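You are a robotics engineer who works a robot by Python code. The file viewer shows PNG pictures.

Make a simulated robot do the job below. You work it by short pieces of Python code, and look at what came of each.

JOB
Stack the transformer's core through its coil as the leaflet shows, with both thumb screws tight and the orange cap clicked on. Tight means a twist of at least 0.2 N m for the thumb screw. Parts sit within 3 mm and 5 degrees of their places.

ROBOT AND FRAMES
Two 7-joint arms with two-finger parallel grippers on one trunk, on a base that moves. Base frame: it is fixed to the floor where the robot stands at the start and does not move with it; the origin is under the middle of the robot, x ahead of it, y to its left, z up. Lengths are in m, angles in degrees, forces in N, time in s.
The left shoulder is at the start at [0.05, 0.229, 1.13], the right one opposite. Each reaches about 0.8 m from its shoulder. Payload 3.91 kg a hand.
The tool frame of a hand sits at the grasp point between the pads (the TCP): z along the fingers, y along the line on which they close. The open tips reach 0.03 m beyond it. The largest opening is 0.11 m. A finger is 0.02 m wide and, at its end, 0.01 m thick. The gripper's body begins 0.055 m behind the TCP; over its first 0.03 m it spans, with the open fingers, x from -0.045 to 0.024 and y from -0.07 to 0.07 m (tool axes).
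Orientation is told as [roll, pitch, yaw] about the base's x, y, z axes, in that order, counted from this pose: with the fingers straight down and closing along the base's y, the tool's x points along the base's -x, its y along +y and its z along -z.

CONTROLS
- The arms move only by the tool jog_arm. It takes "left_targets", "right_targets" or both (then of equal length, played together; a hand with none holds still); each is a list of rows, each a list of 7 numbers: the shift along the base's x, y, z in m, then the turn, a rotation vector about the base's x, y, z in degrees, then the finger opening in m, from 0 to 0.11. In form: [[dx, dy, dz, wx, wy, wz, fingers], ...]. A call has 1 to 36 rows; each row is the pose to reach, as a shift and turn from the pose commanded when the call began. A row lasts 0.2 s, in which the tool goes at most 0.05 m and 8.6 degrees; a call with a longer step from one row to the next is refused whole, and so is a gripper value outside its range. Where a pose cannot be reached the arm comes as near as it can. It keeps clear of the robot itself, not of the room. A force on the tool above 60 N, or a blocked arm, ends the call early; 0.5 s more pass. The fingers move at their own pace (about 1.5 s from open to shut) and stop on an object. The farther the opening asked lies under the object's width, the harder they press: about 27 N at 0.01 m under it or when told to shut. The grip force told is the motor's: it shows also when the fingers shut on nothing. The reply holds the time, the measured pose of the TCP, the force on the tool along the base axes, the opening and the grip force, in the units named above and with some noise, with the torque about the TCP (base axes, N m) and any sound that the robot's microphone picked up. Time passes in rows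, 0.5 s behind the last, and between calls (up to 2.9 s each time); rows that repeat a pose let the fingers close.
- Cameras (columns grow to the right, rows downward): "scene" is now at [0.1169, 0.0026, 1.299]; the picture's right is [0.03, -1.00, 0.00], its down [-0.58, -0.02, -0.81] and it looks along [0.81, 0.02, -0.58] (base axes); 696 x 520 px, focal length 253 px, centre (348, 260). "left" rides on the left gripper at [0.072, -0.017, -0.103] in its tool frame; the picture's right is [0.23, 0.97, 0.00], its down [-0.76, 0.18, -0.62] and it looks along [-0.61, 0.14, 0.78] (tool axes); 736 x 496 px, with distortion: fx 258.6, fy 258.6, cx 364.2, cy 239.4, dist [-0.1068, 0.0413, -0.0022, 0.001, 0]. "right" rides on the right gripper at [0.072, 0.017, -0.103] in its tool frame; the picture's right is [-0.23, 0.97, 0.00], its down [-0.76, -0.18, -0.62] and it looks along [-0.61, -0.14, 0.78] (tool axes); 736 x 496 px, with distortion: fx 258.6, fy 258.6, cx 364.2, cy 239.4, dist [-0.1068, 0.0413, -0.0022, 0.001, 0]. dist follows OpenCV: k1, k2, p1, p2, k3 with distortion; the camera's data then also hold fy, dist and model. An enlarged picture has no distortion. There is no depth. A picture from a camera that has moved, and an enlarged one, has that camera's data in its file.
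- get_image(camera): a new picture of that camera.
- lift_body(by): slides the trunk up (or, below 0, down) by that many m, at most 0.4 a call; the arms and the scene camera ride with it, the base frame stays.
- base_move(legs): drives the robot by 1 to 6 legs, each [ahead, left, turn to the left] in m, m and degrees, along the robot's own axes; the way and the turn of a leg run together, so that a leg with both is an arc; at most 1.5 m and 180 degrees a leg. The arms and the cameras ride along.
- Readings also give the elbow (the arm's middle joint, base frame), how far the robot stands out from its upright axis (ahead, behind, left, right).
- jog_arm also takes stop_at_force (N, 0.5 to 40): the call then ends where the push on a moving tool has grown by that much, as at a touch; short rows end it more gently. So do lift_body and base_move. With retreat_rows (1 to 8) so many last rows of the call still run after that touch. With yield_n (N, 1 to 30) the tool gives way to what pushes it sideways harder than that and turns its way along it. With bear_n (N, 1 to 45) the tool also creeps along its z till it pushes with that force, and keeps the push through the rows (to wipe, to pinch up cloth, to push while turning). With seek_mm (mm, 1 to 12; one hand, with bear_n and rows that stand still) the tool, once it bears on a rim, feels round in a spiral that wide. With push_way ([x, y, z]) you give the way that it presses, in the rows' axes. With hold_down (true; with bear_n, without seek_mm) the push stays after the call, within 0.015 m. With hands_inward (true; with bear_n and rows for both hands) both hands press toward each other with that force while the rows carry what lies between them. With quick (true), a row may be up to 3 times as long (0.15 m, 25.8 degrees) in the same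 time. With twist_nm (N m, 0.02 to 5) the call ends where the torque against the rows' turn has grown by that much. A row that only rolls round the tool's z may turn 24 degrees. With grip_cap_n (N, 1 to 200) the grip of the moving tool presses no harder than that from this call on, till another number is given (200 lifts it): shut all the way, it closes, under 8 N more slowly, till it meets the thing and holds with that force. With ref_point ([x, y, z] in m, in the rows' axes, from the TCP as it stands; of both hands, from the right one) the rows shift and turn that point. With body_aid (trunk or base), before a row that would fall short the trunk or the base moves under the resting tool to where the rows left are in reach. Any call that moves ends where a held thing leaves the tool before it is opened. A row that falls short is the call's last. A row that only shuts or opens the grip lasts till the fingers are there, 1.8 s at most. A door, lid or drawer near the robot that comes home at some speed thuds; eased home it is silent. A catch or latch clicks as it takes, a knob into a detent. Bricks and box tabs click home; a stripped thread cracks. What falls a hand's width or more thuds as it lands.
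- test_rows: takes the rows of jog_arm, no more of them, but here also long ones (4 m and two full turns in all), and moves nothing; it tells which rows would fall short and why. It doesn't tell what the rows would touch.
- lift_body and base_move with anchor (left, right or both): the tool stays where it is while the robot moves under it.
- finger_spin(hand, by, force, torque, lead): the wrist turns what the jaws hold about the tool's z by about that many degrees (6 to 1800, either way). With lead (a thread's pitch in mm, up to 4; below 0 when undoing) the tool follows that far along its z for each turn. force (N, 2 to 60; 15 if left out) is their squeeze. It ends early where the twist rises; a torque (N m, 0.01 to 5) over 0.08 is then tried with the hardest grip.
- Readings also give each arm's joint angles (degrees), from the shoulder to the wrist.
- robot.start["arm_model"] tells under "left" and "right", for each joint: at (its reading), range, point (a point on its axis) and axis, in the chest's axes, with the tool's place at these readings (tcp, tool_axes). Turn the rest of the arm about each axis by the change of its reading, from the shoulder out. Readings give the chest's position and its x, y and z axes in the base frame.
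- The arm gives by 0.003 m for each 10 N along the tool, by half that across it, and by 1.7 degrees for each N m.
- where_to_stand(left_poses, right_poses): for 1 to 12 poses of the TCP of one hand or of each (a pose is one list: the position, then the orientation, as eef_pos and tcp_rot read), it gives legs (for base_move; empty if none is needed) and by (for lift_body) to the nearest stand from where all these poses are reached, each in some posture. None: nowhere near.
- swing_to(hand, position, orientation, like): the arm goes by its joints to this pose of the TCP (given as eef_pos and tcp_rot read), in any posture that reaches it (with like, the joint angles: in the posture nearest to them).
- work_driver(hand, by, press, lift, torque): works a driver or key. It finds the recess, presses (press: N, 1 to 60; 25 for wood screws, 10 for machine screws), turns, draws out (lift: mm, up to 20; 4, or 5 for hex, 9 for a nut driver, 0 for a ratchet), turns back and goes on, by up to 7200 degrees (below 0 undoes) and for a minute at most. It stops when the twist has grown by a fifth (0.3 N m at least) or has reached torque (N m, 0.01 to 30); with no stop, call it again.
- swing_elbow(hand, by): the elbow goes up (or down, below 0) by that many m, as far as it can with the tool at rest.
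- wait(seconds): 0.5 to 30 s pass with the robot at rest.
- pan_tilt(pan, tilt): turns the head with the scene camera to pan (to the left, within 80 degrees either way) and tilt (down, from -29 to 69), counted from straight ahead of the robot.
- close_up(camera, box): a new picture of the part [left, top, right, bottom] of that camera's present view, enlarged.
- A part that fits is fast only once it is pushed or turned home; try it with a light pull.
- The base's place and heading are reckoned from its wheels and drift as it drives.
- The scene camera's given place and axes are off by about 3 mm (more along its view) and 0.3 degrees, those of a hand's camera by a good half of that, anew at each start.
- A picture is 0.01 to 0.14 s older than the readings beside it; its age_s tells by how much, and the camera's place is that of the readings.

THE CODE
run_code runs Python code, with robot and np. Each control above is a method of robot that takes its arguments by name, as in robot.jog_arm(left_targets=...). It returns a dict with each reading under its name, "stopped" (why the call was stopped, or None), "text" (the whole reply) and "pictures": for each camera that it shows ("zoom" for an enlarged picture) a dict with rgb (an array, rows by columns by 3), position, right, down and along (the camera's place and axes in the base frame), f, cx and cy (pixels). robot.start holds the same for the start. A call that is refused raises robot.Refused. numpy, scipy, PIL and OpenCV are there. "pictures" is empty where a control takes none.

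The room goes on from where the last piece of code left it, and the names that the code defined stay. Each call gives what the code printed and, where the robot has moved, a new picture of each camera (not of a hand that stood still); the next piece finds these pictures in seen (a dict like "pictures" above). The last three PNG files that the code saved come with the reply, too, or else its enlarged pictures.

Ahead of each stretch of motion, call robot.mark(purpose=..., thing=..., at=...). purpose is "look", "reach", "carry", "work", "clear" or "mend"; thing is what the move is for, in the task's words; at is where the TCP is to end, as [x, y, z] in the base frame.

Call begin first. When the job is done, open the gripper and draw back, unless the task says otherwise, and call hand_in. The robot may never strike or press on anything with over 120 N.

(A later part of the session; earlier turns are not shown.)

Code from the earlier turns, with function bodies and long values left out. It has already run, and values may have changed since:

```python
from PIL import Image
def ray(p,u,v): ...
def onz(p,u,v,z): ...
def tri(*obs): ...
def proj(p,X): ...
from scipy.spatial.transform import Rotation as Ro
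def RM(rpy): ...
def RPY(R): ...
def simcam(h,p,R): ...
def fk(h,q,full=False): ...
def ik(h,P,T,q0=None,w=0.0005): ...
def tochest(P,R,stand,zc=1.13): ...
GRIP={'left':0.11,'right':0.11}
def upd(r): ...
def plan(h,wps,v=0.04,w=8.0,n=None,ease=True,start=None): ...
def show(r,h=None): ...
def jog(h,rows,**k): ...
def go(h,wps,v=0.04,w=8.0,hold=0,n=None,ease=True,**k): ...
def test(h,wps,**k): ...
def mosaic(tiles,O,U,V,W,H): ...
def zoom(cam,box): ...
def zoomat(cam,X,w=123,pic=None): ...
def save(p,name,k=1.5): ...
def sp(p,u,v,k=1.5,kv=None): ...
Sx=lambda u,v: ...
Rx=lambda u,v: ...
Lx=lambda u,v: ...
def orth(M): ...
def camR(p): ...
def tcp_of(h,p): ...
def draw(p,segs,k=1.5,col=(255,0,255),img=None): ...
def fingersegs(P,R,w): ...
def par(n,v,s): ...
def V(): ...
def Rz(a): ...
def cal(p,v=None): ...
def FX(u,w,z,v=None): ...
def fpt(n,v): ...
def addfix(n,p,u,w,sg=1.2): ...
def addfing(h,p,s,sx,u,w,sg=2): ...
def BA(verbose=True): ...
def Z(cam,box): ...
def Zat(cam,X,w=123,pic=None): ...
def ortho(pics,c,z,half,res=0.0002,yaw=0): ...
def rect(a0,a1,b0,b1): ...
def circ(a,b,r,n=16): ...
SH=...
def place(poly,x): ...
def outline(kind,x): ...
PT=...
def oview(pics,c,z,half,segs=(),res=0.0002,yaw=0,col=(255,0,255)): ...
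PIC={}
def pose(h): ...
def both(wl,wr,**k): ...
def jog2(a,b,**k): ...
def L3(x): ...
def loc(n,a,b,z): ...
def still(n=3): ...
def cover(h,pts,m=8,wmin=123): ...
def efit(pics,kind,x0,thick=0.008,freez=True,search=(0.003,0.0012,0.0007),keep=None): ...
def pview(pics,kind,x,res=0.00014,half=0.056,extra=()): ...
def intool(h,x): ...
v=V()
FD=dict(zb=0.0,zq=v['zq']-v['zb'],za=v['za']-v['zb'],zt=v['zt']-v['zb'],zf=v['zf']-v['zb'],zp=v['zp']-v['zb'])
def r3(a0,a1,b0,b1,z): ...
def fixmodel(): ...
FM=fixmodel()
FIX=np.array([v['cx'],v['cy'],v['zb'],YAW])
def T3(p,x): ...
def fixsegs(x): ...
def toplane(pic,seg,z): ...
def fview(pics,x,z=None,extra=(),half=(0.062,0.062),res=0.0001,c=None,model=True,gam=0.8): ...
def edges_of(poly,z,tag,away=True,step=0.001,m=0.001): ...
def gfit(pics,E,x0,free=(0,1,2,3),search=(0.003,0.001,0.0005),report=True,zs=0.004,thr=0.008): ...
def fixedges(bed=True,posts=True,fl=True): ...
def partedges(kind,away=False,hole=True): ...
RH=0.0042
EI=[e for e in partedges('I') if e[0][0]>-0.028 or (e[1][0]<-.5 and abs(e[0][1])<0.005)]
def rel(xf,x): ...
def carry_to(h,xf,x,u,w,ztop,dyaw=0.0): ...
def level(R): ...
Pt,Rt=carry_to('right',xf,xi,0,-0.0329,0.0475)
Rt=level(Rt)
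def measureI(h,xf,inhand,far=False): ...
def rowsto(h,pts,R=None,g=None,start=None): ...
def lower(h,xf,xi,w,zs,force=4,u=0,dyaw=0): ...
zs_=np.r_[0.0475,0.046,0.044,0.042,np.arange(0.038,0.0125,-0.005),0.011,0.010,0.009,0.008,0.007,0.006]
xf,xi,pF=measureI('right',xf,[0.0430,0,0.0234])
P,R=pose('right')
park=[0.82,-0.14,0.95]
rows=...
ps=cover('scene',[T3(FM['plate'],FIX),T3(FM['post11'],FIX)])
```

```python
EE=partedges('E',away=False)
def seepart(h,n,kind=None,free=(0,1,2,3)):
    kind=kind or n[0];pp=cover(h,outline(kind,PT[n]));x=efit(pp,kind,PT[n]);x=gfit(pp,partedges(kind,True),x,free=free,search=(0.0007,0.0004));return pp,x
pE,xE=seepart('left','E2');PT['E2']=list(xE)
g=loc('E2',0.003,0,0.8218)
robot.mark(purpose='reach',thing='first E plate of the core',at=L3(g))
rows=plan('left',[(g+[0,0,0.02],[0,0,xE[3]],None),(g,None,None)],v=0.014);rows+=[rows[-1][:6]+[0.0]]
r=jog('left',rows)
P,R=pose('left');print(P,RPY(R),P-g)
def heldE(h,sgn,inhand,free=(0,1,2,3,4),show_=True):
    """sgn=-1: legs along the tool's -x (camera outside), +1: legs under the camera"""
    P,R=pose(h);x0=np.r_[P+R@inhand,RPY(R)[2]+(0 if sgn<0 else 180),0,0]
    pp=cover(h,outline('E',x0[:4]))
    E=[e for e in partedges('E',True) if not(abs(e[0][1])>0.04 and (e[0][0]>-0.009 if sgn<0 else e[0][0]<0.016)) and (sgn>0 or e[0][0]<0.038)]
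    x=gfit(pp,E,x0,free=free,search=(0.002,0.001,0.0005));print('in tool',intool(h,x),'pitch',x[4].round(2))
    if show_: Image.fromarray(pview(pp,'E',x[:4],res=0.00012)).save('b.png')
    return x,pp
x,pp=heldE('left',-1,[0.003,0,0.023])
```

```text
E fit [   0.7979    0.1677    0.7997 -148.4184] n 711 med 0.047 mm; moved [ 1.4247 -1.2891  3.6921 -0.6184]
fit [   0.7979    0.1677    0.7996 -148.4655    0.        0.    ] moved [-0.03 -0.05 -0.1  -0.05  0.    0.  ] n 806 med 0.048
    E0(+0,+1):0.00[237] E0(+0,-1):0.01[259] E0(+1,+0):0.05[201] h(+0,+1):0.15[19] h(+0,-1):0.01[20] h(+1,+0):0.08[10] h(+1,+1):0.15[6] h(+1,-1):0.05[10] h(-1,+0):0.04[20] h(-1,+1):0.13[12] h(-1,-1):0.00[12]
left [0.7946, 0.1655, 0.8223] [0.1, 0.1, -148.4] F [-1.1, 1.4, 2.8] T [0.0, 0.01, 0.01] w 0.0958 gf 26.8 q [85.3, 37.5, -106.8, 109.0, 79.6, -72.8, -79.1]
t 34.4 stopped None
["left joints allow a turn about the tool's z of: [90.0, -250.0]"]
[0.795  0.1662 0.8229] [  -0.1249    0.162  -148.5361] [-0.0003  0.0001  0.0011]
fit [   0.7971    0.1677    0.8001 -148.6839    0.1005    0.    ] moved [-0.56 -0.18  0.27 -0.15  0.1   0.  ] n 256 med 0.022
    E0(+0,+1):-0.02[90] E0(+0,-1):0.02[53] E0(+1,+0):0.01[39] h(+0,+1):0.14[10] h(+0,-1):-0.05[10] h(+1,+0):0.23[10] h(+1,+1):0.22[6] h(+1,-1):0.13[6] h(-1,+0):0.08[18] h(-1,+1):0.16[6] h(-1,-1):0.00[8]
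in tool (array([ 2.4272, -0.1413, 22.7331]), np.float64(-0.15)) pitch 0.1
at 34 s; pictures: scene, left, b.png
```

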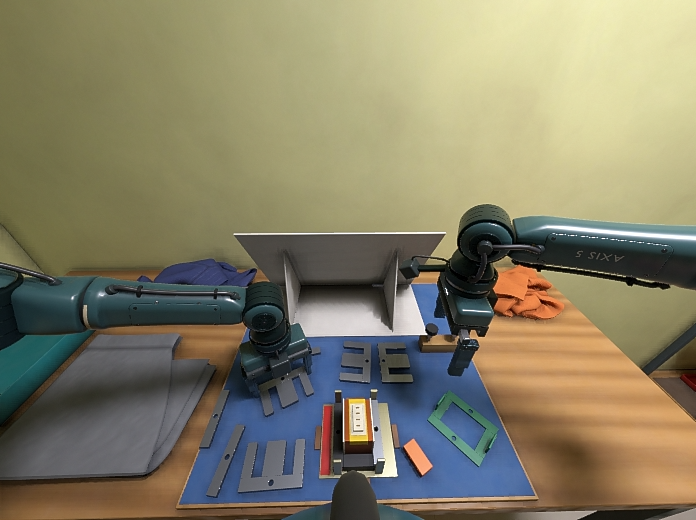

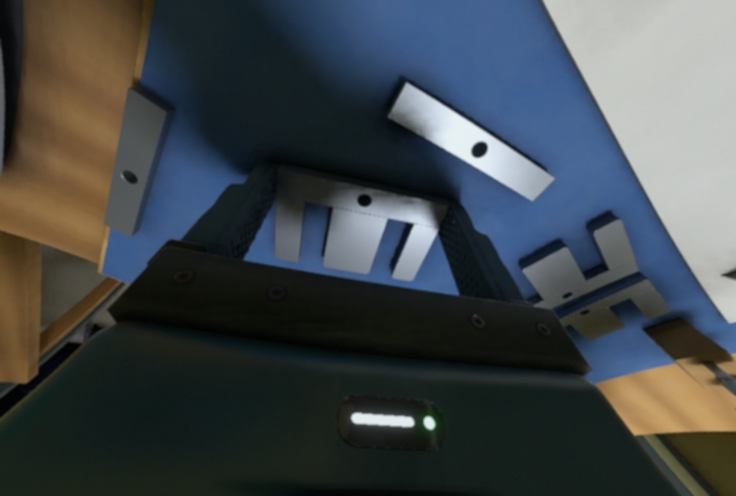

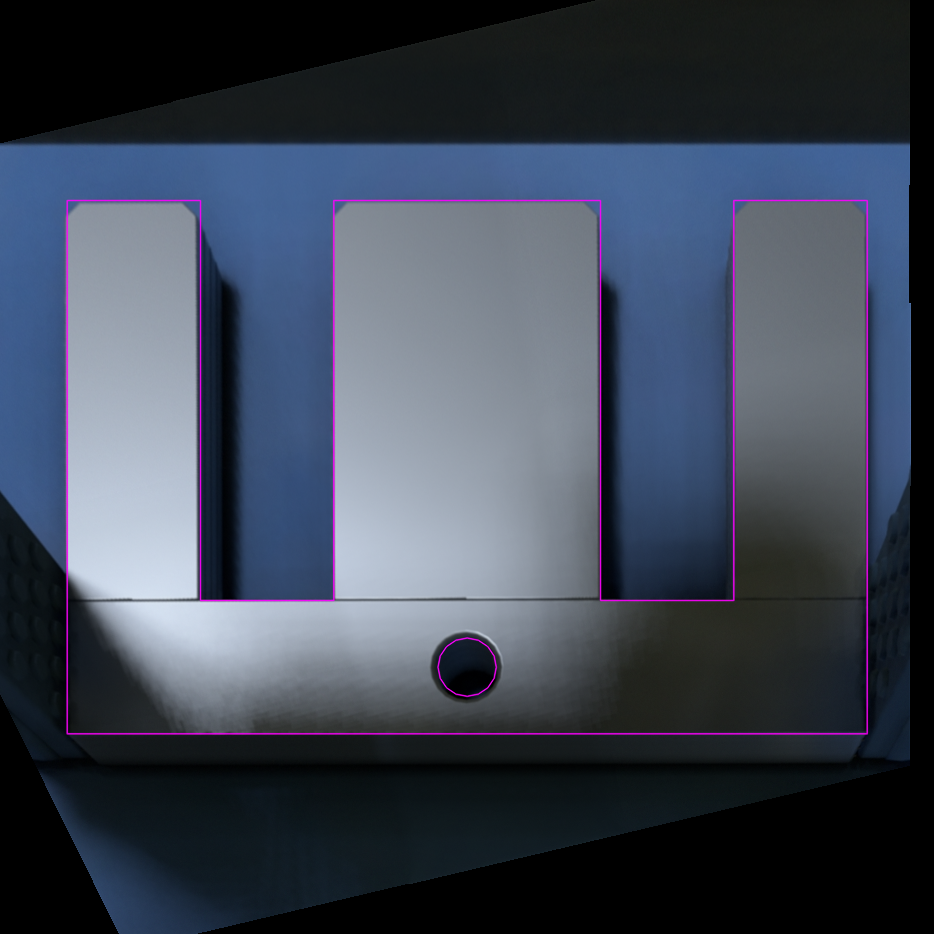

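```python
FIXL=np.array([0.7055,0.0097,0.8155,5.2])
Pt,Rt=carry_to('left',FIXL,x,0,0.045+0.056,0.008+0.004,dyaw=-90);Rt=level(Rt);P,R=pose('left')
robot.mark(purpose='carry',thing='first E plate of the core',at=L3(T3([0,0.055,0.031],FIXL)[0]))
wps=[(P+[-0.002,0,0.025],None,None),([0.735,0.155,0.858],[0,0,-105],None),(Pt+Rz(np.radians(5.2))@[0,0.02,0.003],Rt,None),(Pt,None,None)]
rows=plan('left',wps,v=0.025);print(len(rows),robot.test_rows(left_targets=rows)['text'])
r=jog('left',rows)
P,R=pose('left');print(P,RPY(R),P-Pt)
def heldE(h,sgn,inhand,free=(0,1,2,3,4),show_=True):
    P,R=pose(h);x0=np.r_[P+R@inhand,RPY(R)[2]+(0 if sgn<0 else 180),0,0]
    pp=cover(h,outline('E',x0[:4]))
    E=[e for e in partedges('E',True) if not(abs(e[0][1])>0.04 and (e[0][0]>-0.009 and e[0][0]<0.018))]
    x=gfit(pp,E,x0,free=free,search=(0.0015,0.0008,0.0004));print('in tool',intool(h,x),'pitch',x[4].round(2))
    if show_: Image.fromarray(pview(pp,'E',x[:4],res=0.00012)).save('b.png')
    return x,pp
x,pp=heldE('left',-1,[0.0024,0,0.0227])
def scenefix(extra=()):
    ps=cover('scene',[T3(FM['plate'],FIX),T3(FM['post11'],FIX)]+list(extra))
    xs=gfit(ps,fixedges(False,False,False),FIX,search=(0.002,0.001,0.0005),report=False,zs=0.0003);xs=gfit(ps,fixedges(False),xs,search=(0.0007,0.0005),zs=0.0003);return ps,xs
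ps,xs=scenefix(outline('E',x[:4]))
Image.fromarray(fview(ps,xs,z=xs[2]+0.012,extra=outline('E',x[:4]),c=T3([0,0.04,0],xs)[0],half=(0.065,0.075),res=0.00012)).save('a.png')
```

```text
11 every row is in reach
left [0.6948, 0.1083, 0.8488] [0.0, -0.4, -84.8] F [-0.2, 0.2, -3.1] T [0.0, -0.03, 0.01] w 0.0958 gf 27.3 q [82.9, 32.8, -103.3, 127.6, 74.5, -79.9, 7.9]
t 37.1 stopped None
["left joints allow a turn about the tool's z of: [180.0, -180.0]"]
[0.6956 0.1084 0.8496] [  0.0574  -0.3788 -84.8121] [-0.0012  0.0006 -0.0006]
fit [  0.6953   0.1106   0.8269 -84.803   -0.5796   0.    ] moved [-0.08 -0.06 -0.03  0.01 -0.58  0.  ] n 488 med 0.047
    E0(+0,+1):0.01[164] E0(+0,-1):-0.00[133] E0(+1,+0):0.00[116] h(+0,+1):-0.08[10] h(+0,-1):-0.00[10] h(+1,+0):0.20[10] h(+1,+1):0.22[6] h(+1,-1):0.22[6] h(-1,+0):0.04[18] h(-1,+1):-0.00[6] h(-1,-1):0.04[9]
in tool (array([ 2.3474, -0.0829, 22.7284]), np.float64(0.01)) pitch -0.58
fit [0.7026 0.0106 0.8152 5.0948 0.     0.    ] moved [ 0.65  0.03 -2.02 -0.1   0.    0.  ] n 1568 med 0.086
    fl-1(+0,-1):-0.09[246] fl-1(+1,+0):0.13[4] fl1(+0,+1):0.07[248] fl1(+0,-1):0.21[248] fl1(+1,+0):0.04[4] pad(+0,+1):0.02[180] pad(+0,-1):0.11[180] pad(+1,+0):0.12[88] pad(-1,+0):-0.10[88] post-1-1(+0,-1):0.09[12] post-1-1(+1,+0):-0.07[76] post-11(+0,+1):-0.01[12] post-11(+0,-1):0.02[12] post-11(+1,+0):-0.04[76] post1-1(+0,-1):-0.01[6] post1-1(+1,+0):-0.10[38] post11(+0,+1):-0.08[6] post11(+0,-1):0.08[6] post11(+1,+0):-0.21[38]
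at 37 s; pictures: scene, left, b.png, a.png
```

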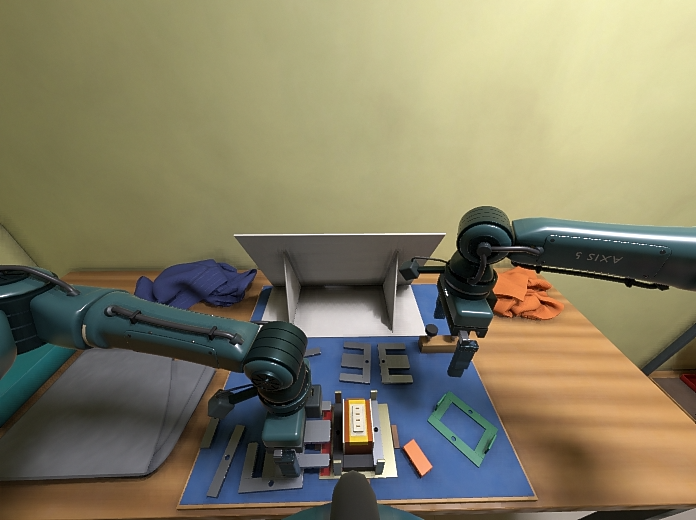

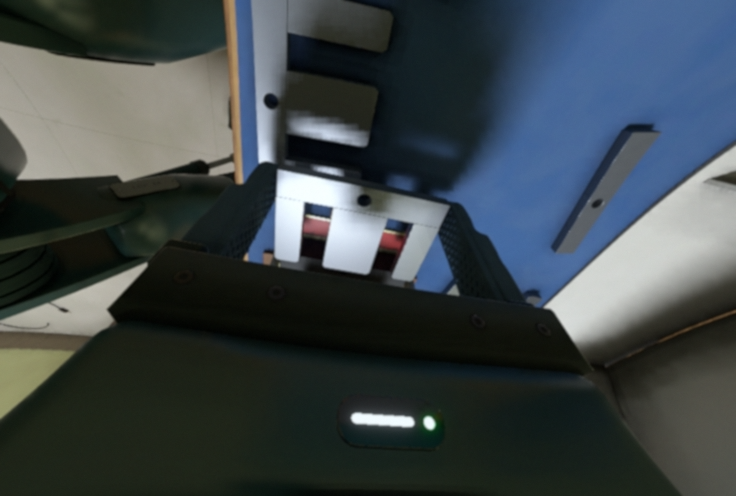

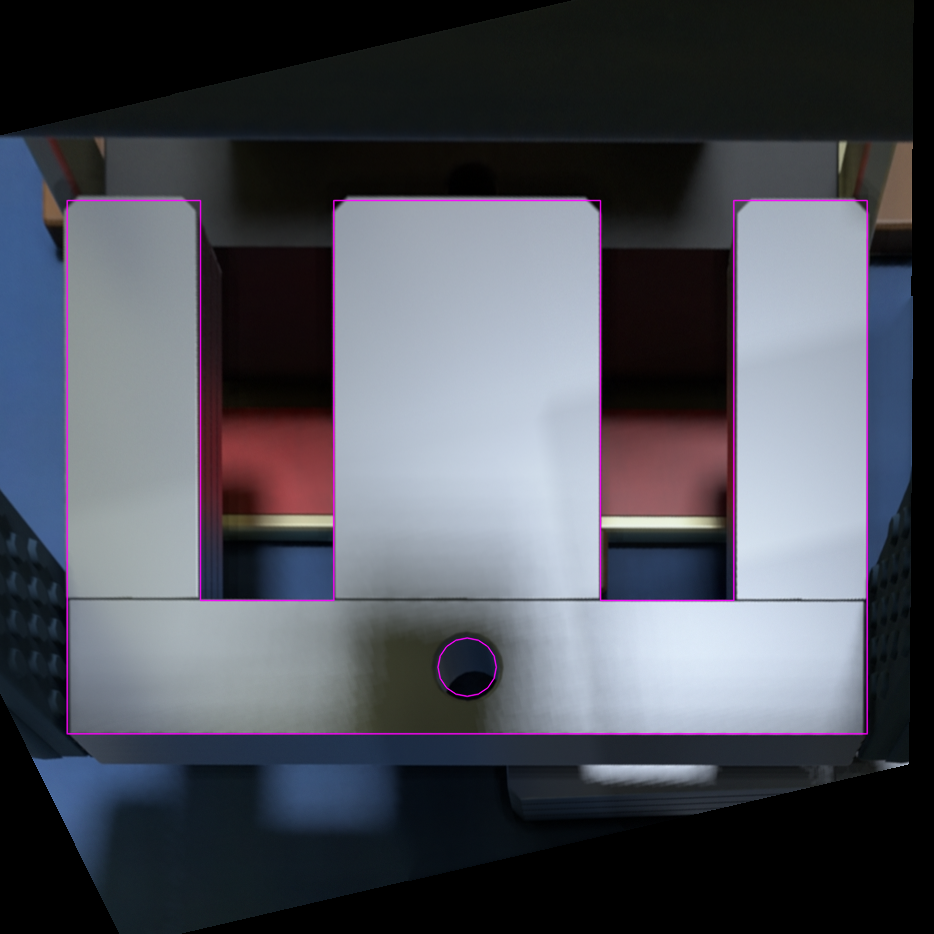

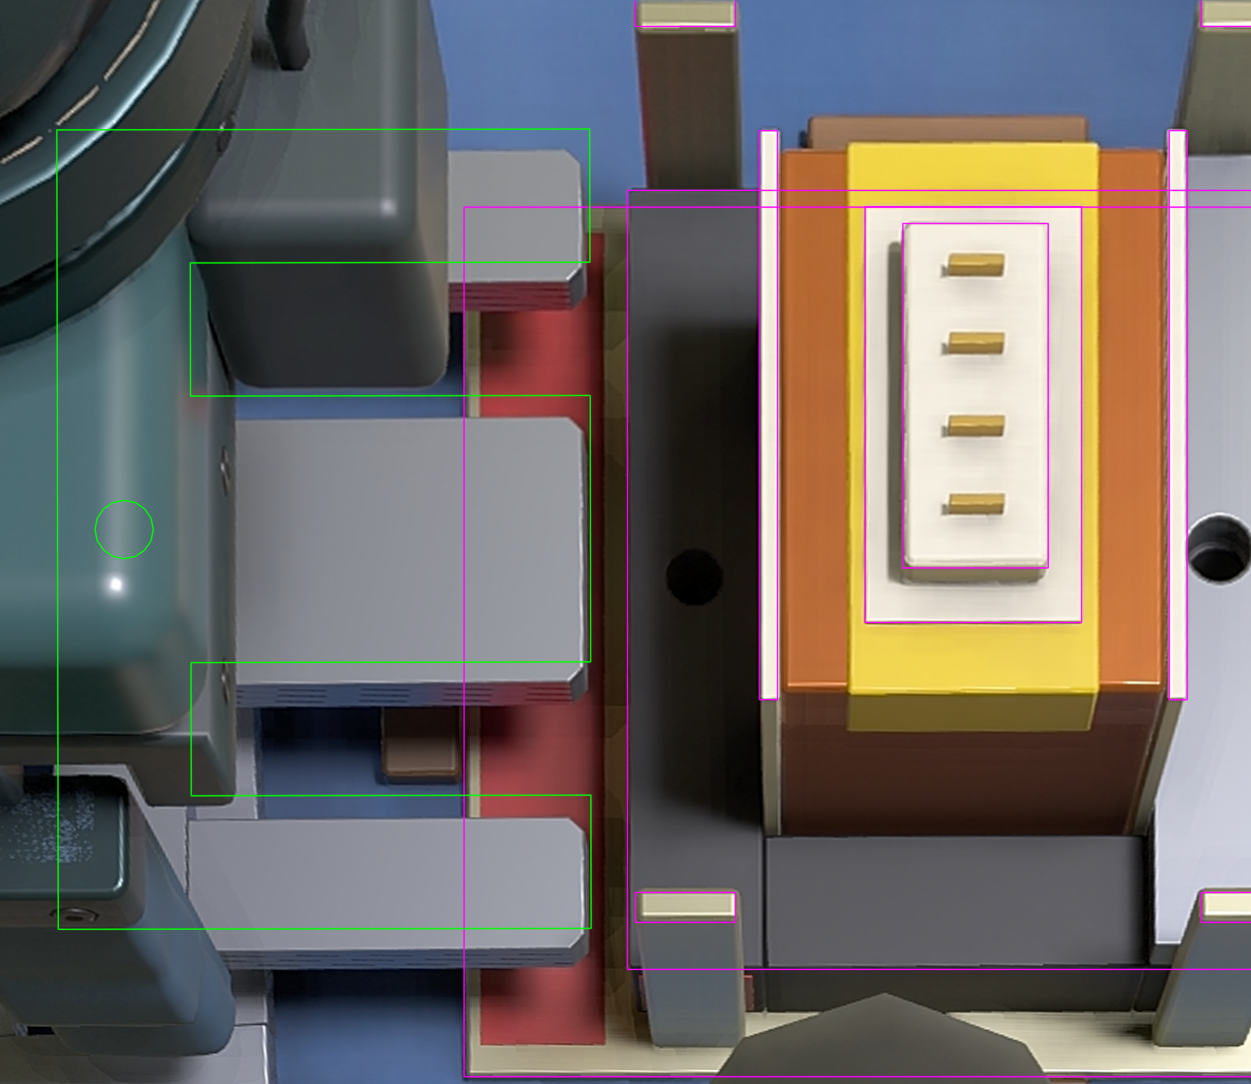

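```python
def seg(a,b,n,tag,step=0.0005):
    a=np.array(a,float);b=np.array(b,float);k=int(np.linalg.norm(b-a)/step)+1
    return [(a+(b-a)*t,np.array(n,float),tag,False) for t in np.linspace(0,1,k)]
def ledge(z,s,hw=0.0403):
    return seg((0.048,s*0.027,z),(0.048,s*0.033,z),(1,0,0),'end',0.0003)+seg((-0.048,s*0.027,z),(-0.048,s*0.033,z),(-1,0,0),'end',0.0003)+seg((-0.031,s*hw,z),(-0.019,s*hw,z),(0,s,0),'side')+seg((0.02,s*hw,z),(0.032,s*hw,z),(0,s,0),'side')
pp2=cover('left',[T3([(0.06,0.03,0),(-0.06,0.03,0),(0.06,0.062,-0.02),(-0.06,0.062,-0.02)],FIXL)])
xl=gfit(pp2,ledge(0,1),FIXL+[0.0008,0,0,0],free=(0,1,2),search=(0.002,0.001,0.0005),thr=0.003)
print('left cam: E in fixture',rel(xl,x))
ET=[e for e in partedges('E',True,False) if e[0][0]>0.042]
xe=gfit(ps,ET,x[:4]+[-0.0026,0.001,0,0],search=(0.0015,0.0008,0.0005),zs=0.0005);print('scene: E in fixture',rel(xs,xe))
Image.fromarray(fview(pp2,xl,z=xl[2],c=T3([0,0.04,0],xl)[0],half=(0.07,0.03),res=0.0001,gam=0.55)).transpose(Image.ROTATE_90).save('a.png')
```

```text
fit [0.7054 0.0095 0.8156 5.2    0.     0.    ] moved [-0.88 -0.21  0.07  0.    0.    0.  ] n 214 med 0.086
    end(+1,+0):0.01[34] end(-1,+0):-0.01[42] side(+0,+1):0.03[138]
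left cam: E in fixture (array([ -0.87, 101.63,  11.28]), np.float64(-90.0))
fit [  0.694    0.0914   0.8279 -84.759    0.       0.    ] moved [  1.28 -20.22   1.07   0.04   0.     0.  ] n 111 med 0.031
    E0(+0,+1):0.01[111]
scene: E in fixture (array([-1.36, 81.2 , 12.7 ]), np.float64(-89.85))
at 37 s; pictures: a.png
```

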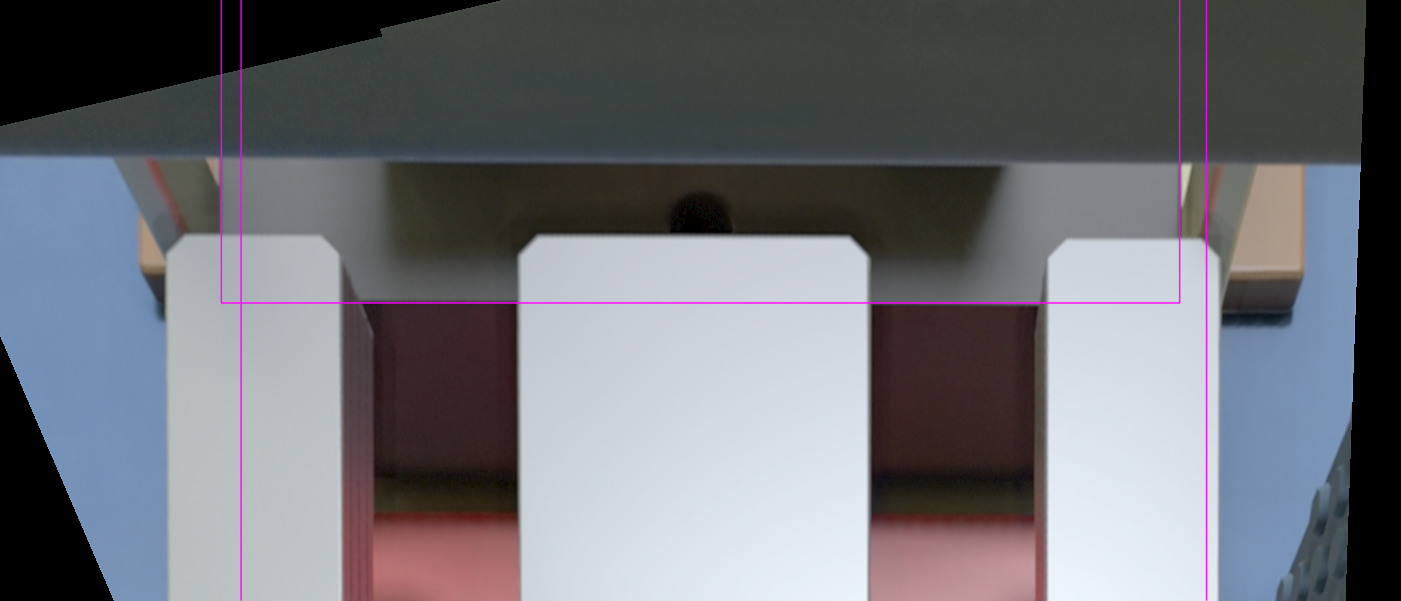

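```python
def slide(h,xl,x,s,z0,vend=0.0525,lift=0.0011,u=0.0):
    v0=abs(rel(xl,x)[0][1])/1e3;zt=z0+0.008+lift;dy=-90*s
    path=[(v0-0.0008,zt+0.0008),(v0-0.002,zt),(v0-0.004,zt)]+[(w,zt) for w in np.linspace(v0-0.0075,vend+0.002,int(np.ceil((v0-0.0095-vend)/0.0045))+1)]+[(vend,zt),(vend,z0+0.008+0.0003),(vend,z0+0.008-0.0002)]
    Rt=level(carry_to(h,xl,x,u,s*vend,zt,dy)[1])
    return jog(h,rowsto(h,[carry_to(h,xl,x,u,s*w,z,dy)[0] for w,z in path],Rt),stop_at_force=6)
r=slide('left',xl,x,1,0.0)
x,pp=heldE('left',-1,[0.0024,0,0.0227],show_=False);print(rel(xl,x))
```

```text
left [0.7015, 0.0585, 0.8463] [0.0, 0.0, -84.8] F [-0.5, 0.9, -0.6] T [0.0, -0.04, 0.06] w 0.0958 gf 27.2 q [81.5, 22.4, -101.7, 121.0, 75.5, -81.5, 11.6]
t 40.6 stopped None
["left joints allow a turn about the tool's z of: [180.0, -170.0]"]
fit [  0.7005   0.0623   0.8253 -84.8385   0.5931   0.    ] moved [-0.3   0.54  1.08 -0.11  0.59  0.  ] n 406 med 0.044
    E0(+0,+1):0.00[159] E0(+0,-1):-0.03[131] E0(+1,+0):-0.00[52] h(+0,+1):-0.02[10] h(+0,-1):0.11[10] h(+1,+0):0.19[10] h(+1,+1):0.20[6] h(+1,-1):0.23[6] h(-1,+0):0.04[10] h(-1,+1):0.05[6] h(-1,-1):0.04[6]
in tool (array([ 2.9673, -0.246 , 21.6176]), np.float64(-0.11)) pitch 0.59
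(array([-0.17, 53.01,  9.74]), np.float64(-90.04))
at 41 s; pictures: scene, left, 234_zoom.png, 235_zoom.png, 236_zoom.png
```

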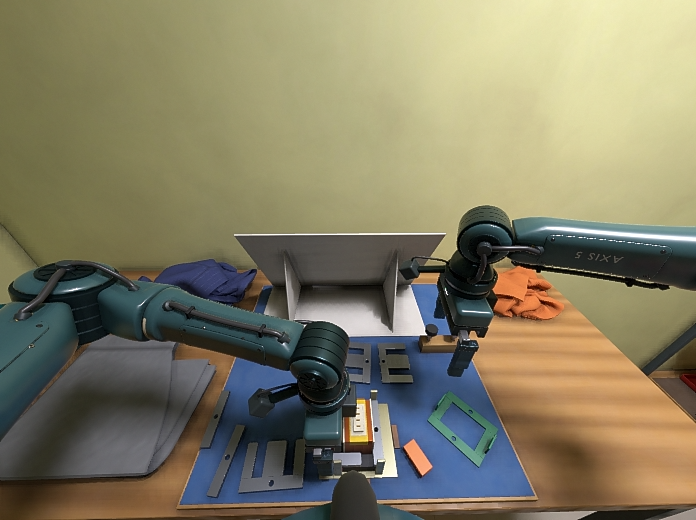

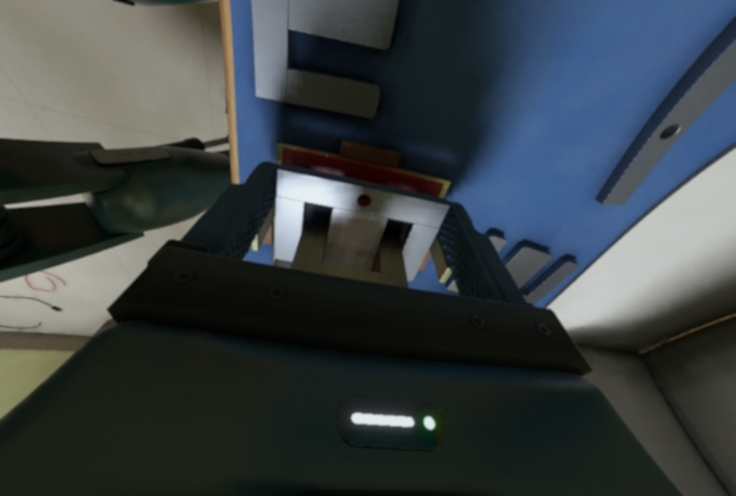

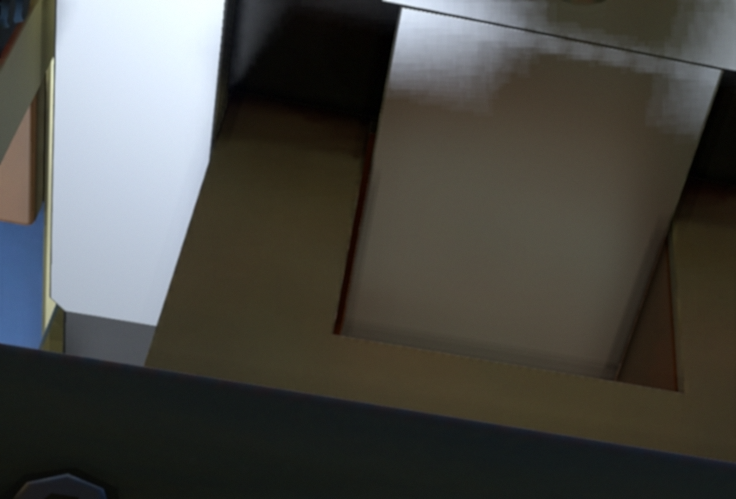

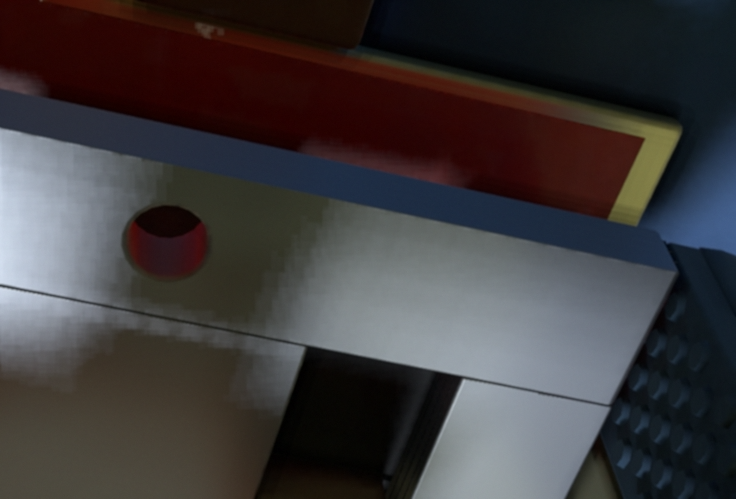

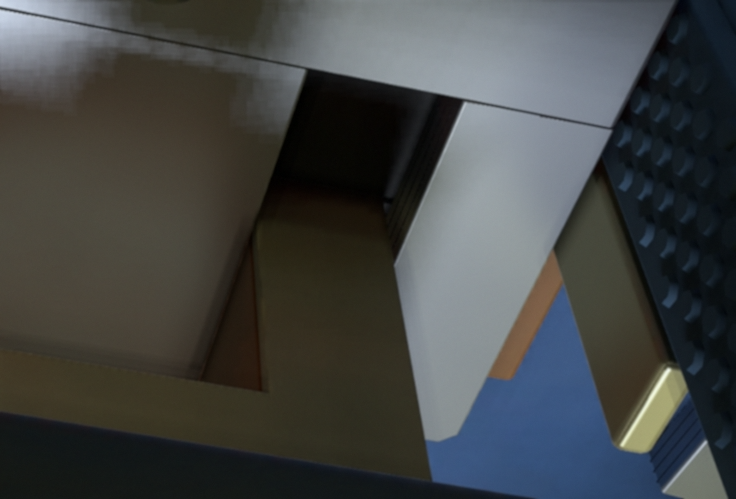

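```python
def pushE(h,xl,s,vE=0.053,drop=0.003,force=5,over=0.0012):
    P,R=pose(h);d=Rz(np.radians(xl[3]))@[0,s,0];vt=abs(rel(xl,np.r_[P,0])[0][1])/1e3
    back=P+d*(vE+0.008+0.0025+0.010-vt)
    robot.mark(purpose='work',thing='E plate of the core, pushed home',at=L3(P+d*(0.0503-vt)-[0,0,drop]))
    rows=rowsto(h,[P,(P+back)/2,back,back-[0,0,drop]],g=0.11,start=(P,R));rows+=rowsto(h,[back-[0,0,drop]],g=0.07,start=(P,R))
    jog(h,rows)
    P,R=pose(h);vt=abs(rel(xl,np.r_[P,0])[0][1])/1e3
    vs=np.r_[np.linspace(vt-0.003,0.0535,5),np.arange(0.0523,0.0503-over-1e-5,-0.001)]
    r=jog(h,rowsto(h,[P+d*(w-vt) for w in vs],start=(P,R)),stop_at_force=force)
    P,R=pose(h);print('TCP in fixture',rel(xl,np.r_[P,0]));return r
r=pushE('left',xl,1)
ps,xs=scenefix()
Image.fromarray(fview(ps,xs,z=xs[2]+0.008,model=False)).save('a.png')
pp=cover('left',[T3([(0.055,0.02,0.008),(-0.055,0.02,0.008),(0.055,0.045,0),(-0.055,0.045,0)],xl)])
Image.fromarray(fview(pp,xl,z=xl[2]+0.008,c=T3([0,0.02,0],xl)[0],half=(0.07,0.045),res=0.0001,gam=0.55,model=False,extra=outline('E',np.r_[T3([0,0.0323,0.008],xl)[0],xl[3]-90]))).transpose(Image.ROTATE_90).save('b.png')
```

```text
left [0.6983, 0.0817, 0.843] [0.0, 0.0, -84.8] F [-0.3, 0.0, 0.6] T [-0.04, 0.03, -0.01] w 0.07 gf 0.1 q [83.6, 26.8, -103.6, 124.1, 75.7, -79.7, 10.4]
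t 42.6 stopped None
["left joints allow a turn about the tool's z of: [180.0, -170.0]"]
left [0.6998, 0.0594, 0.8426] [0.0, 0.2, -84.7] F [-0.2, 3.6, 1.0] T [0.1, 0.02, -0.06] w 0.07 gf 0.0 q [83.0, 22.1, -102.7, 121.1, 76.3, -80.6, 12.0]
t 44.6 stopped None
["left joints allow a turn about the tool's z of: [180.0, -170.0]"]
TCP in fixture (array([ 1.09, 50.87, 27.28]), np.float64(-5.2))
fit [0.7025 0.0105 0.8156 5.1375 0.     0.    ] moved [ 0.38 -0.   -1.38  0.06  0.    0.  ] n 598 med 0.089
    fl-1(+0,-1):-0.15[122] fl-1(+1,+0):0.15[2] fl1(+0,+1):-0.01[72] fl1(+0,-1):0.21[72] pad(+0,+1):0.06[48] pad(+0,-1):0.04[90] pad(+1,+0):0.15[28] pad(-1,+0):-0.11[44] post-1-1(+0,-1):-0.03[6] post-1-1(+1,+0):-0.08[38] post-11(+0,+1):0.05[6] post-11(+0,-1):-0.08[6] post-11(+1,+0):-0.07[38] post1-1(+0,-1):-0.02[3] post1-1(+1,+0):-0.04[19] post11(+0,-1):-0.30[3] post11(+1,+0):0.05[1]
at 45 s; pictures: scene, left, a.png, b.png
```

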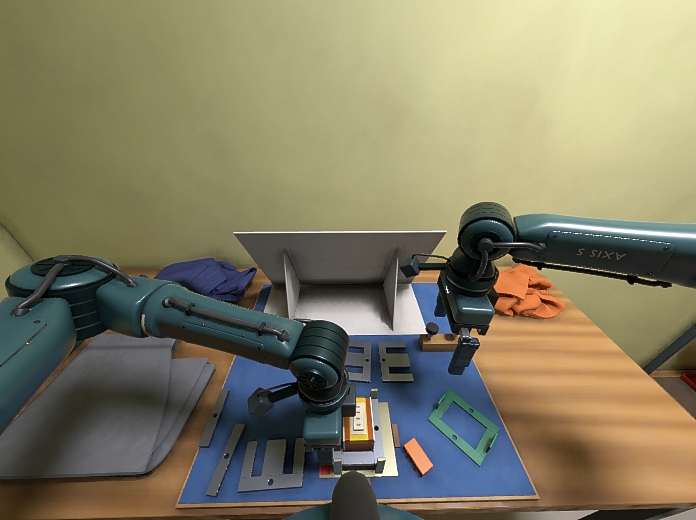

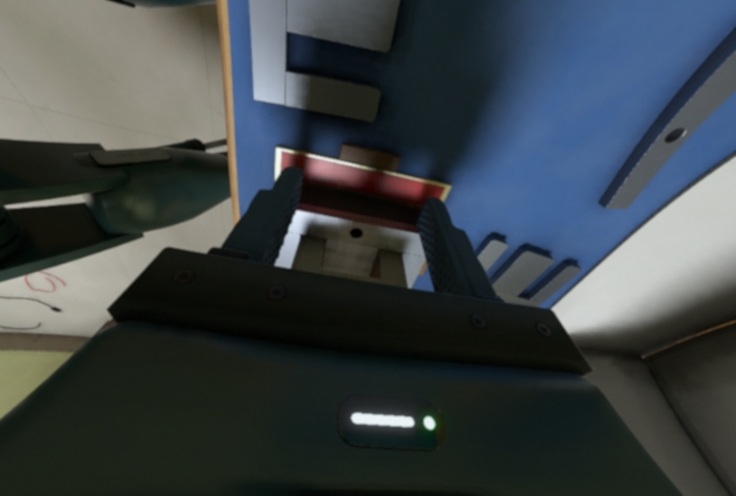

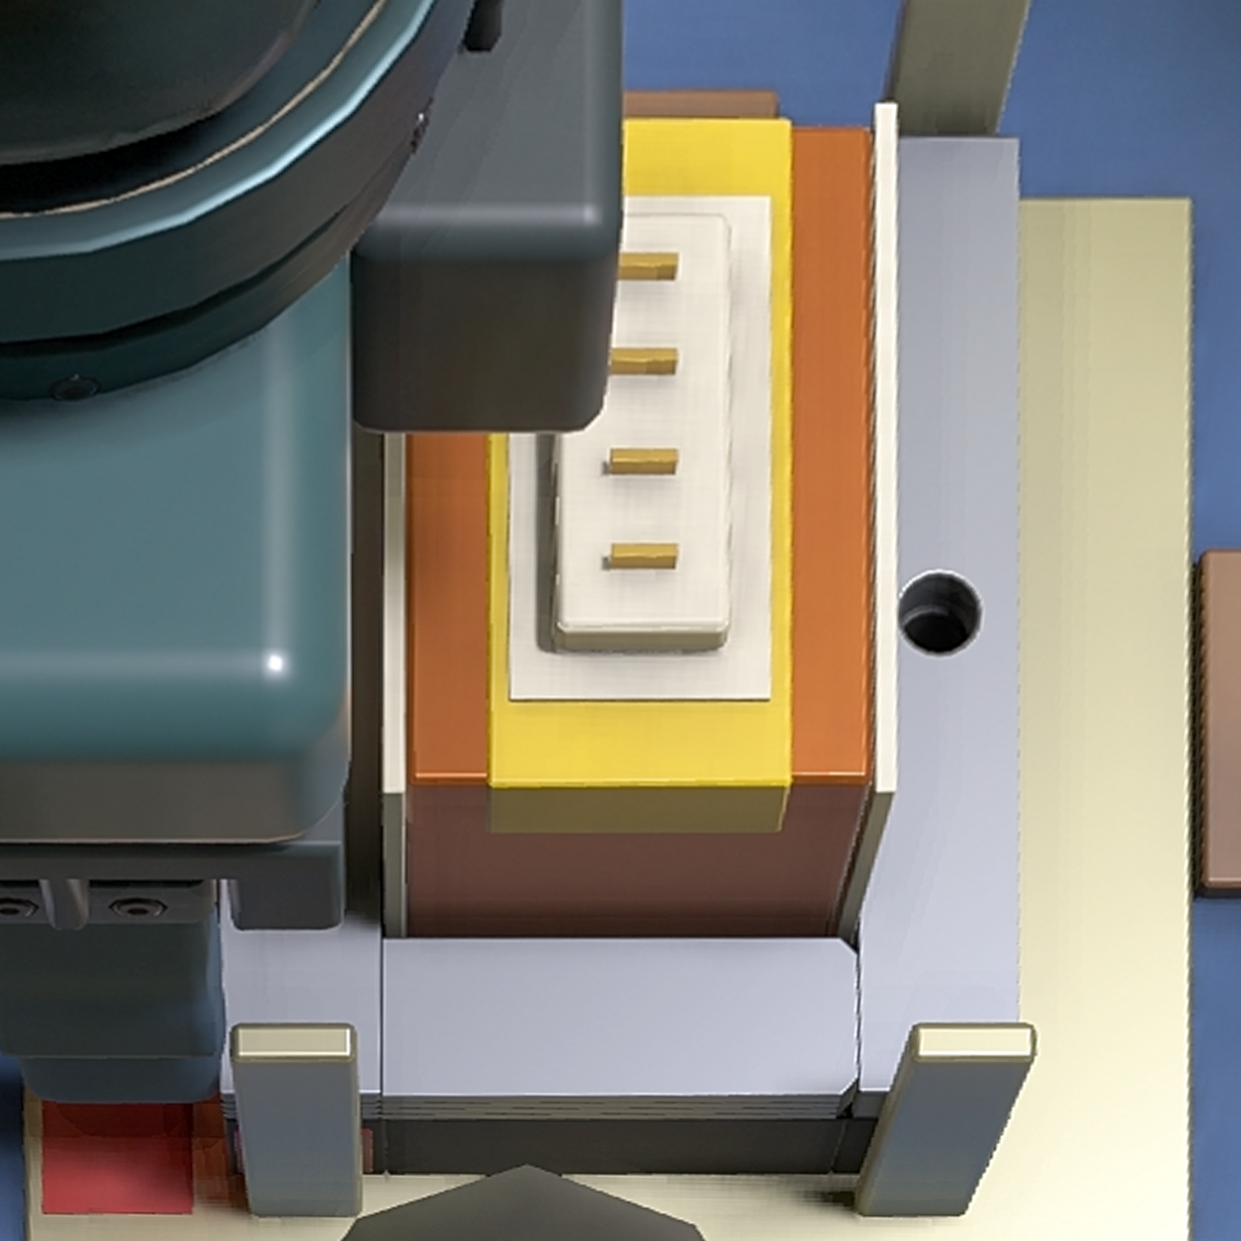

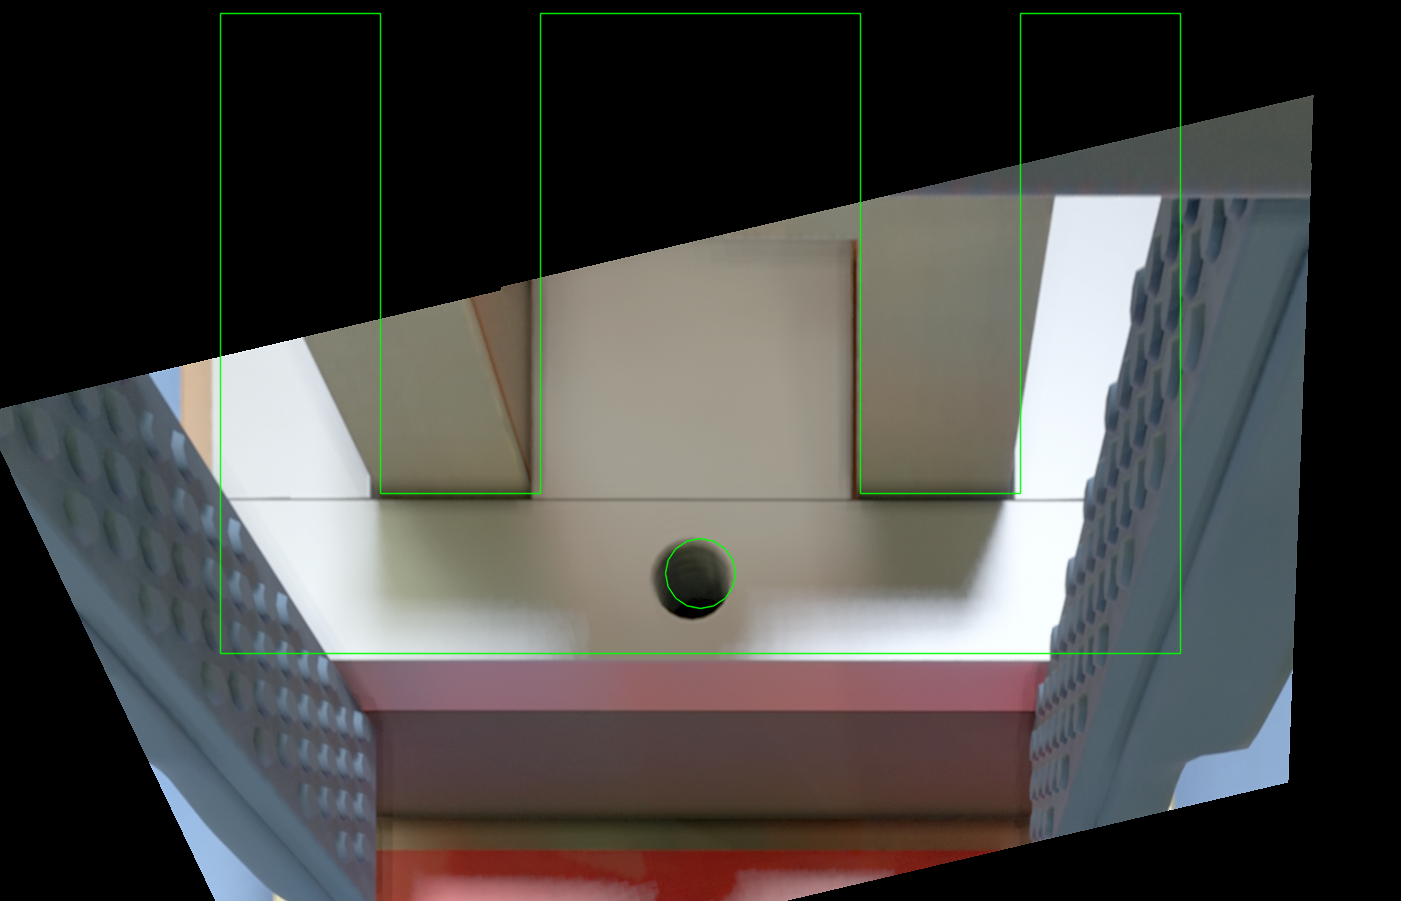

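```python
FIXL=xl.copy()
PT['I3']=[0.8585,0.148,0.7995,107.7]
P,R=pose('left');g=loc('I3',-0.0435,0,0.855)
robot.mark(purpose='reach',thing='second I plate of the core',at=L3(loc('I3',-0.0435,0,0.823)))
wps=[(P+[0,0.008,0.004],None,None),(P+[0.02,0.025,0.035],None,0.035),([0.82,0.105,0.885],[0,0,-72.3],None),(g,None,None)]
rows=plan('left',wps,v=0.03);print(len(rows),robot.test_rows(left_targets=rows)['text'])
r=jog('left',rows)
def seeI(h,n):
    pp=cover(h,outline('I',PT[n]));x=efit(pp,'I',PT[n]);x=gfit(pp,partedges('I',False),x,search=(0.0006,0.0004));Image.fromarray(pview(pp,'I',x)).save('a.png');PT[n]=list(x);print(intool(h,x));return x
xI=seeI('left','I3')
```

```text
8 every row is in reach
left [0.8712, 0.1024, 0.8549] [0.0, 0.1, -72.3] F [-0.4, -1.0, -0.8] T [-0.01, -0.03, -0.03] w 0.0349 gf 0.0 q [84.7, 22.6, -97.6, 88.5, 85.3, -80.3, -9.9]
t 46.6 stopped None
["left joints allow a turn about the tool's z of: [160.0, -180.0]"]
I fit [  0.8569   0.1488   0.8006 107.8138] n 168 med 0.023 mm; moved [-1.6077  0.8039  1.1066  0.1138]
fit [  0.8571   0.1485   0.7999 107.8063   0.       0.    ] moved [ 0.19 -0.3  -0.66 -0.01  0.    0.  ] n 281 med 0.036
    I0(+0,+1):0.01[120] I0(+0,-1):0.00[124] I0(-1,+0):-0.02[15] h(+0,+1):0.24[2] h(+0,-1):0.27[2] h(+1,+0):-0.15[10] h(+1,+1):-0.04[5] h(+1,-1):0.27[3]
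(array([46.9027, -0.0172, 54.5523]), np.float64(-179.85))
at 47 s; pictures: scene, left, a.png
```

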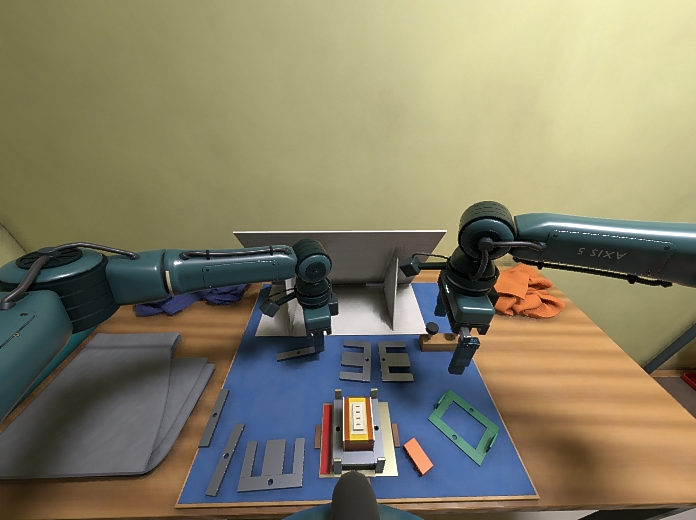

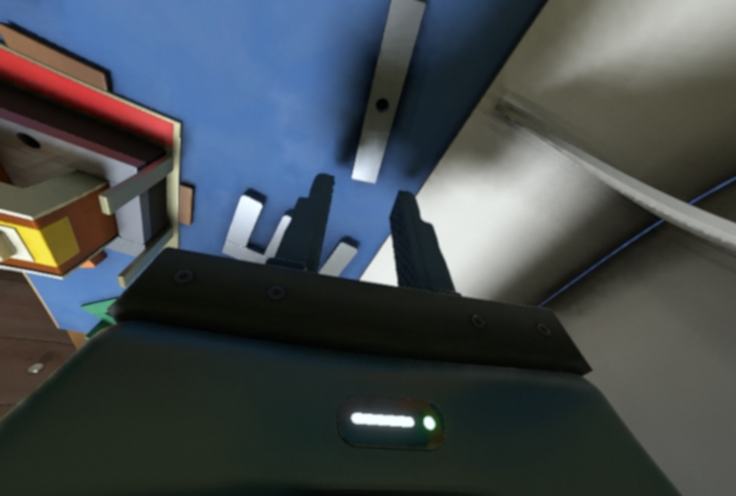

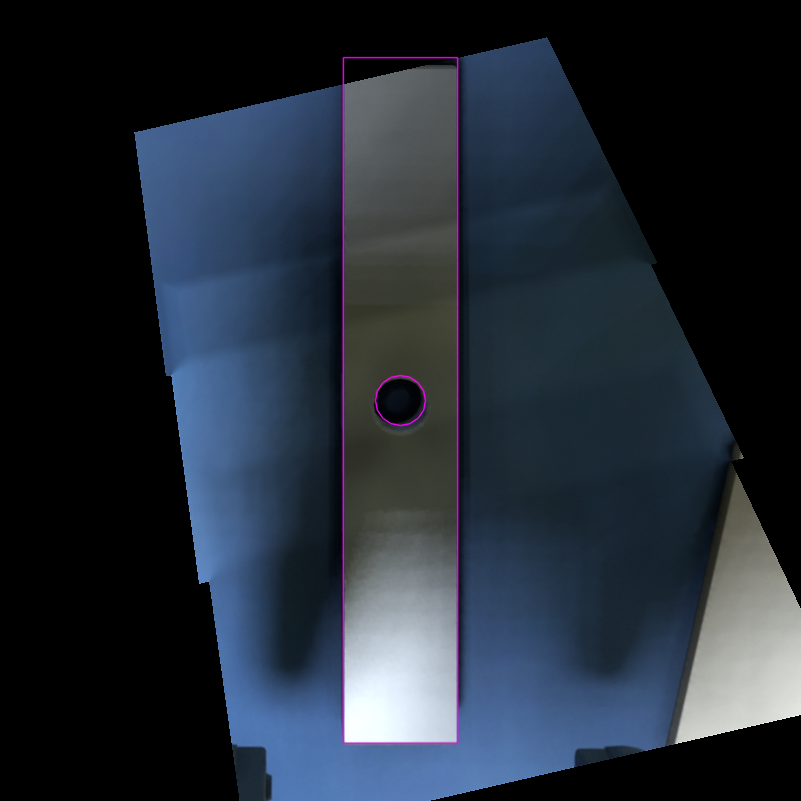

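```python
def seeI(h,n,z):
    x0=np.array(PT[n]);x0[2]=z;pp=cover(h,outline('I',x0));x=efit(pp,'I',x0,freez=False);x=gfit(pp,[e for e in partedges('I',False) if e[1][0]<0.99 or e[2]=='h'],x,free=(0,1,3),search=(0.0006,0.0004));Image.fromarray(pview(pp,'I',x)).save('a.png');PT[n]=list(x);print(intool(h,x));return x
def graspI(h,n):
    x=np.array(PT[n]);g=loc(n,-0.0437,0,x[2]-0.008+0.03+0.001)
    rows=plan(h,[(g+[0,0,0.014],[0,0,x[3]-180],None),(g,None,None)],v=0.012);rows+=[rows[-1][:6]+[0.0]]
    r=jog(h,rows);P,R=pose(h);print('tool',intool(h,x),P-g);return R.T@(x[:3]-P)
xI=seeI('left','I3',0.799)
ih=graspI('left','I3');ih[1]=0
P,R=pose('left');pre=T3([-0.0437,0.037,0.0364+0.008+0.031],FIXL)[0]
robot.mark(purpose='carry',thing='second I plate of the core',at=L3(T3([-0.0437,0.0323,0.039],FIXL)[0]))
wps=[(P+[-0.003,0,0.035],None,None),([0.81,0.11,0.895],[0,0,-105],None),([0.70,0.085,0.905],[0,0,-165],None),(pre+[0,0.01,0.005],[0,0,FIXL[3]-180],None),(pre,None,None)]
rows=plan('left',wps,v=0.035);print(len(rows),robot.test_rows(left_targets=rows)['text'])
r=jog('left',rows)
xl,xi,pF=measureI('left',FIXL,ih)
```

```text
I fit [  0.8573   0.1482   0.799  107.8263] n 169 med 0.022 mm; moved [ 0.2629 -0.3458  0.      0.02  ]
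fit [  0.8573   0.1482   0.799  107.816    0.       0.    ] moved [-0.04 -0.    0.   -0.01  0.    0.  ] n 295 med 0.042
    I0(+0,+1):0.04[122] I0(+0,-1):0.04[125] I0(-1,+0):0.01[15] h(+0,+1):0.19[5] h(+0,-1):0.28[3] h(+1,+0):-0.05[10] h(+1,+1):0.09[6] h(+1,-1):0.12[5] h(-1,+0):0.29[2] h(-1,+1):0.24[1] h(-1,-1):0.25[1]
(array([46.4968,  0.0922, 55.4964]), np.float64(-179.84))
left [0.8694, 0.1056, 0.8218] [0.1, -0.4, -72.0] F [0.5, 0.4, -0.2] T [0.0, -0.01, -0.01] w 0.0152 gf 27.0 q [81.3, 22.8, -98.8, 87.2, 82.4, -77.1, -10.1]
t 48.5 stopped None
["left joints allow a turn about the tool's z of: [160.0, -180.0]"]
tool (array([41.9406, -0.3098, 24.5022]), np.float64(179.63)) [-0.0001  0.002   0.0018]
17 every row is in reach
left [0.6574, 0.0389, 0.8902] [0.1, 0.0, -174.8] F [-0.4, -0.5, -0.9] T [-0.02, 0.02, 0.02] w 0.0154 gf 27.2 q [88.2, 17.7, -99.0, 128.5, 82.6, -83.6, -67.6]
t 52.4 stopped None
["left joints allow a turn about the tool's z of: [100.0, -250.0]"]
fit [0.7067 0.0094 0.8147 5.2406 0.     0.    ] moved [ 0.02 -0.11 -0.19  0.01  0.    0.  ] n 539 med 0.039
    fl-1(+0,-1):-0.01[104] fl-1(+1,+0):0.05[2] fl-1(-1,+0):0.18[4] fl1(+0,-1):0.04[107] fl1(+1,+0):0.03[4] fl1(-1,+0):0.10[2] pad(+0,+1):0.04[73] pad(+0,-1):-0.00[113] pad(+1,+0):-0.01[30] pad(-1,+0):0.04[39] post-1-1(+0,-1):-0.09[6] post-1-1(-1,+0):-0.04[31] post-11(+0,-1):0.20[2] post1-1(+0,-1):-0.24[3] post1-1(+1,+0):0.10[19]
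fit [0.7025 0.0442 0.8675 4.9655 0.     0.    ] moved [ 0.93 -0.03  1.57 -0.22  0.    0.  ] n 295 med 0.047
    I0(+0,+1):0.05[113] I0(+0,-1):0.05[118] I0(+1,+0):-0.20[1] I0(-1,+0):-0.15[9] h(+0,+1):-0.00[9] h(+0,-1):0.07[10] h(+1,+0):-0.01[5] h(+1,+1):-0.05[3] h(+1,-1):0.03[5] h(-1,+0):0.04[10] h(-1,+1):0.00[6] h(-1,-1):0.04[6]
in tool (array([42.8648,  0.1127, 22.9343]), np.float64(179.78)) in fixture (array([-0.99, 35.  , 52.8 ]), np.float64(-0.28))
at 52 s; pictures: scene, left, a.png
```

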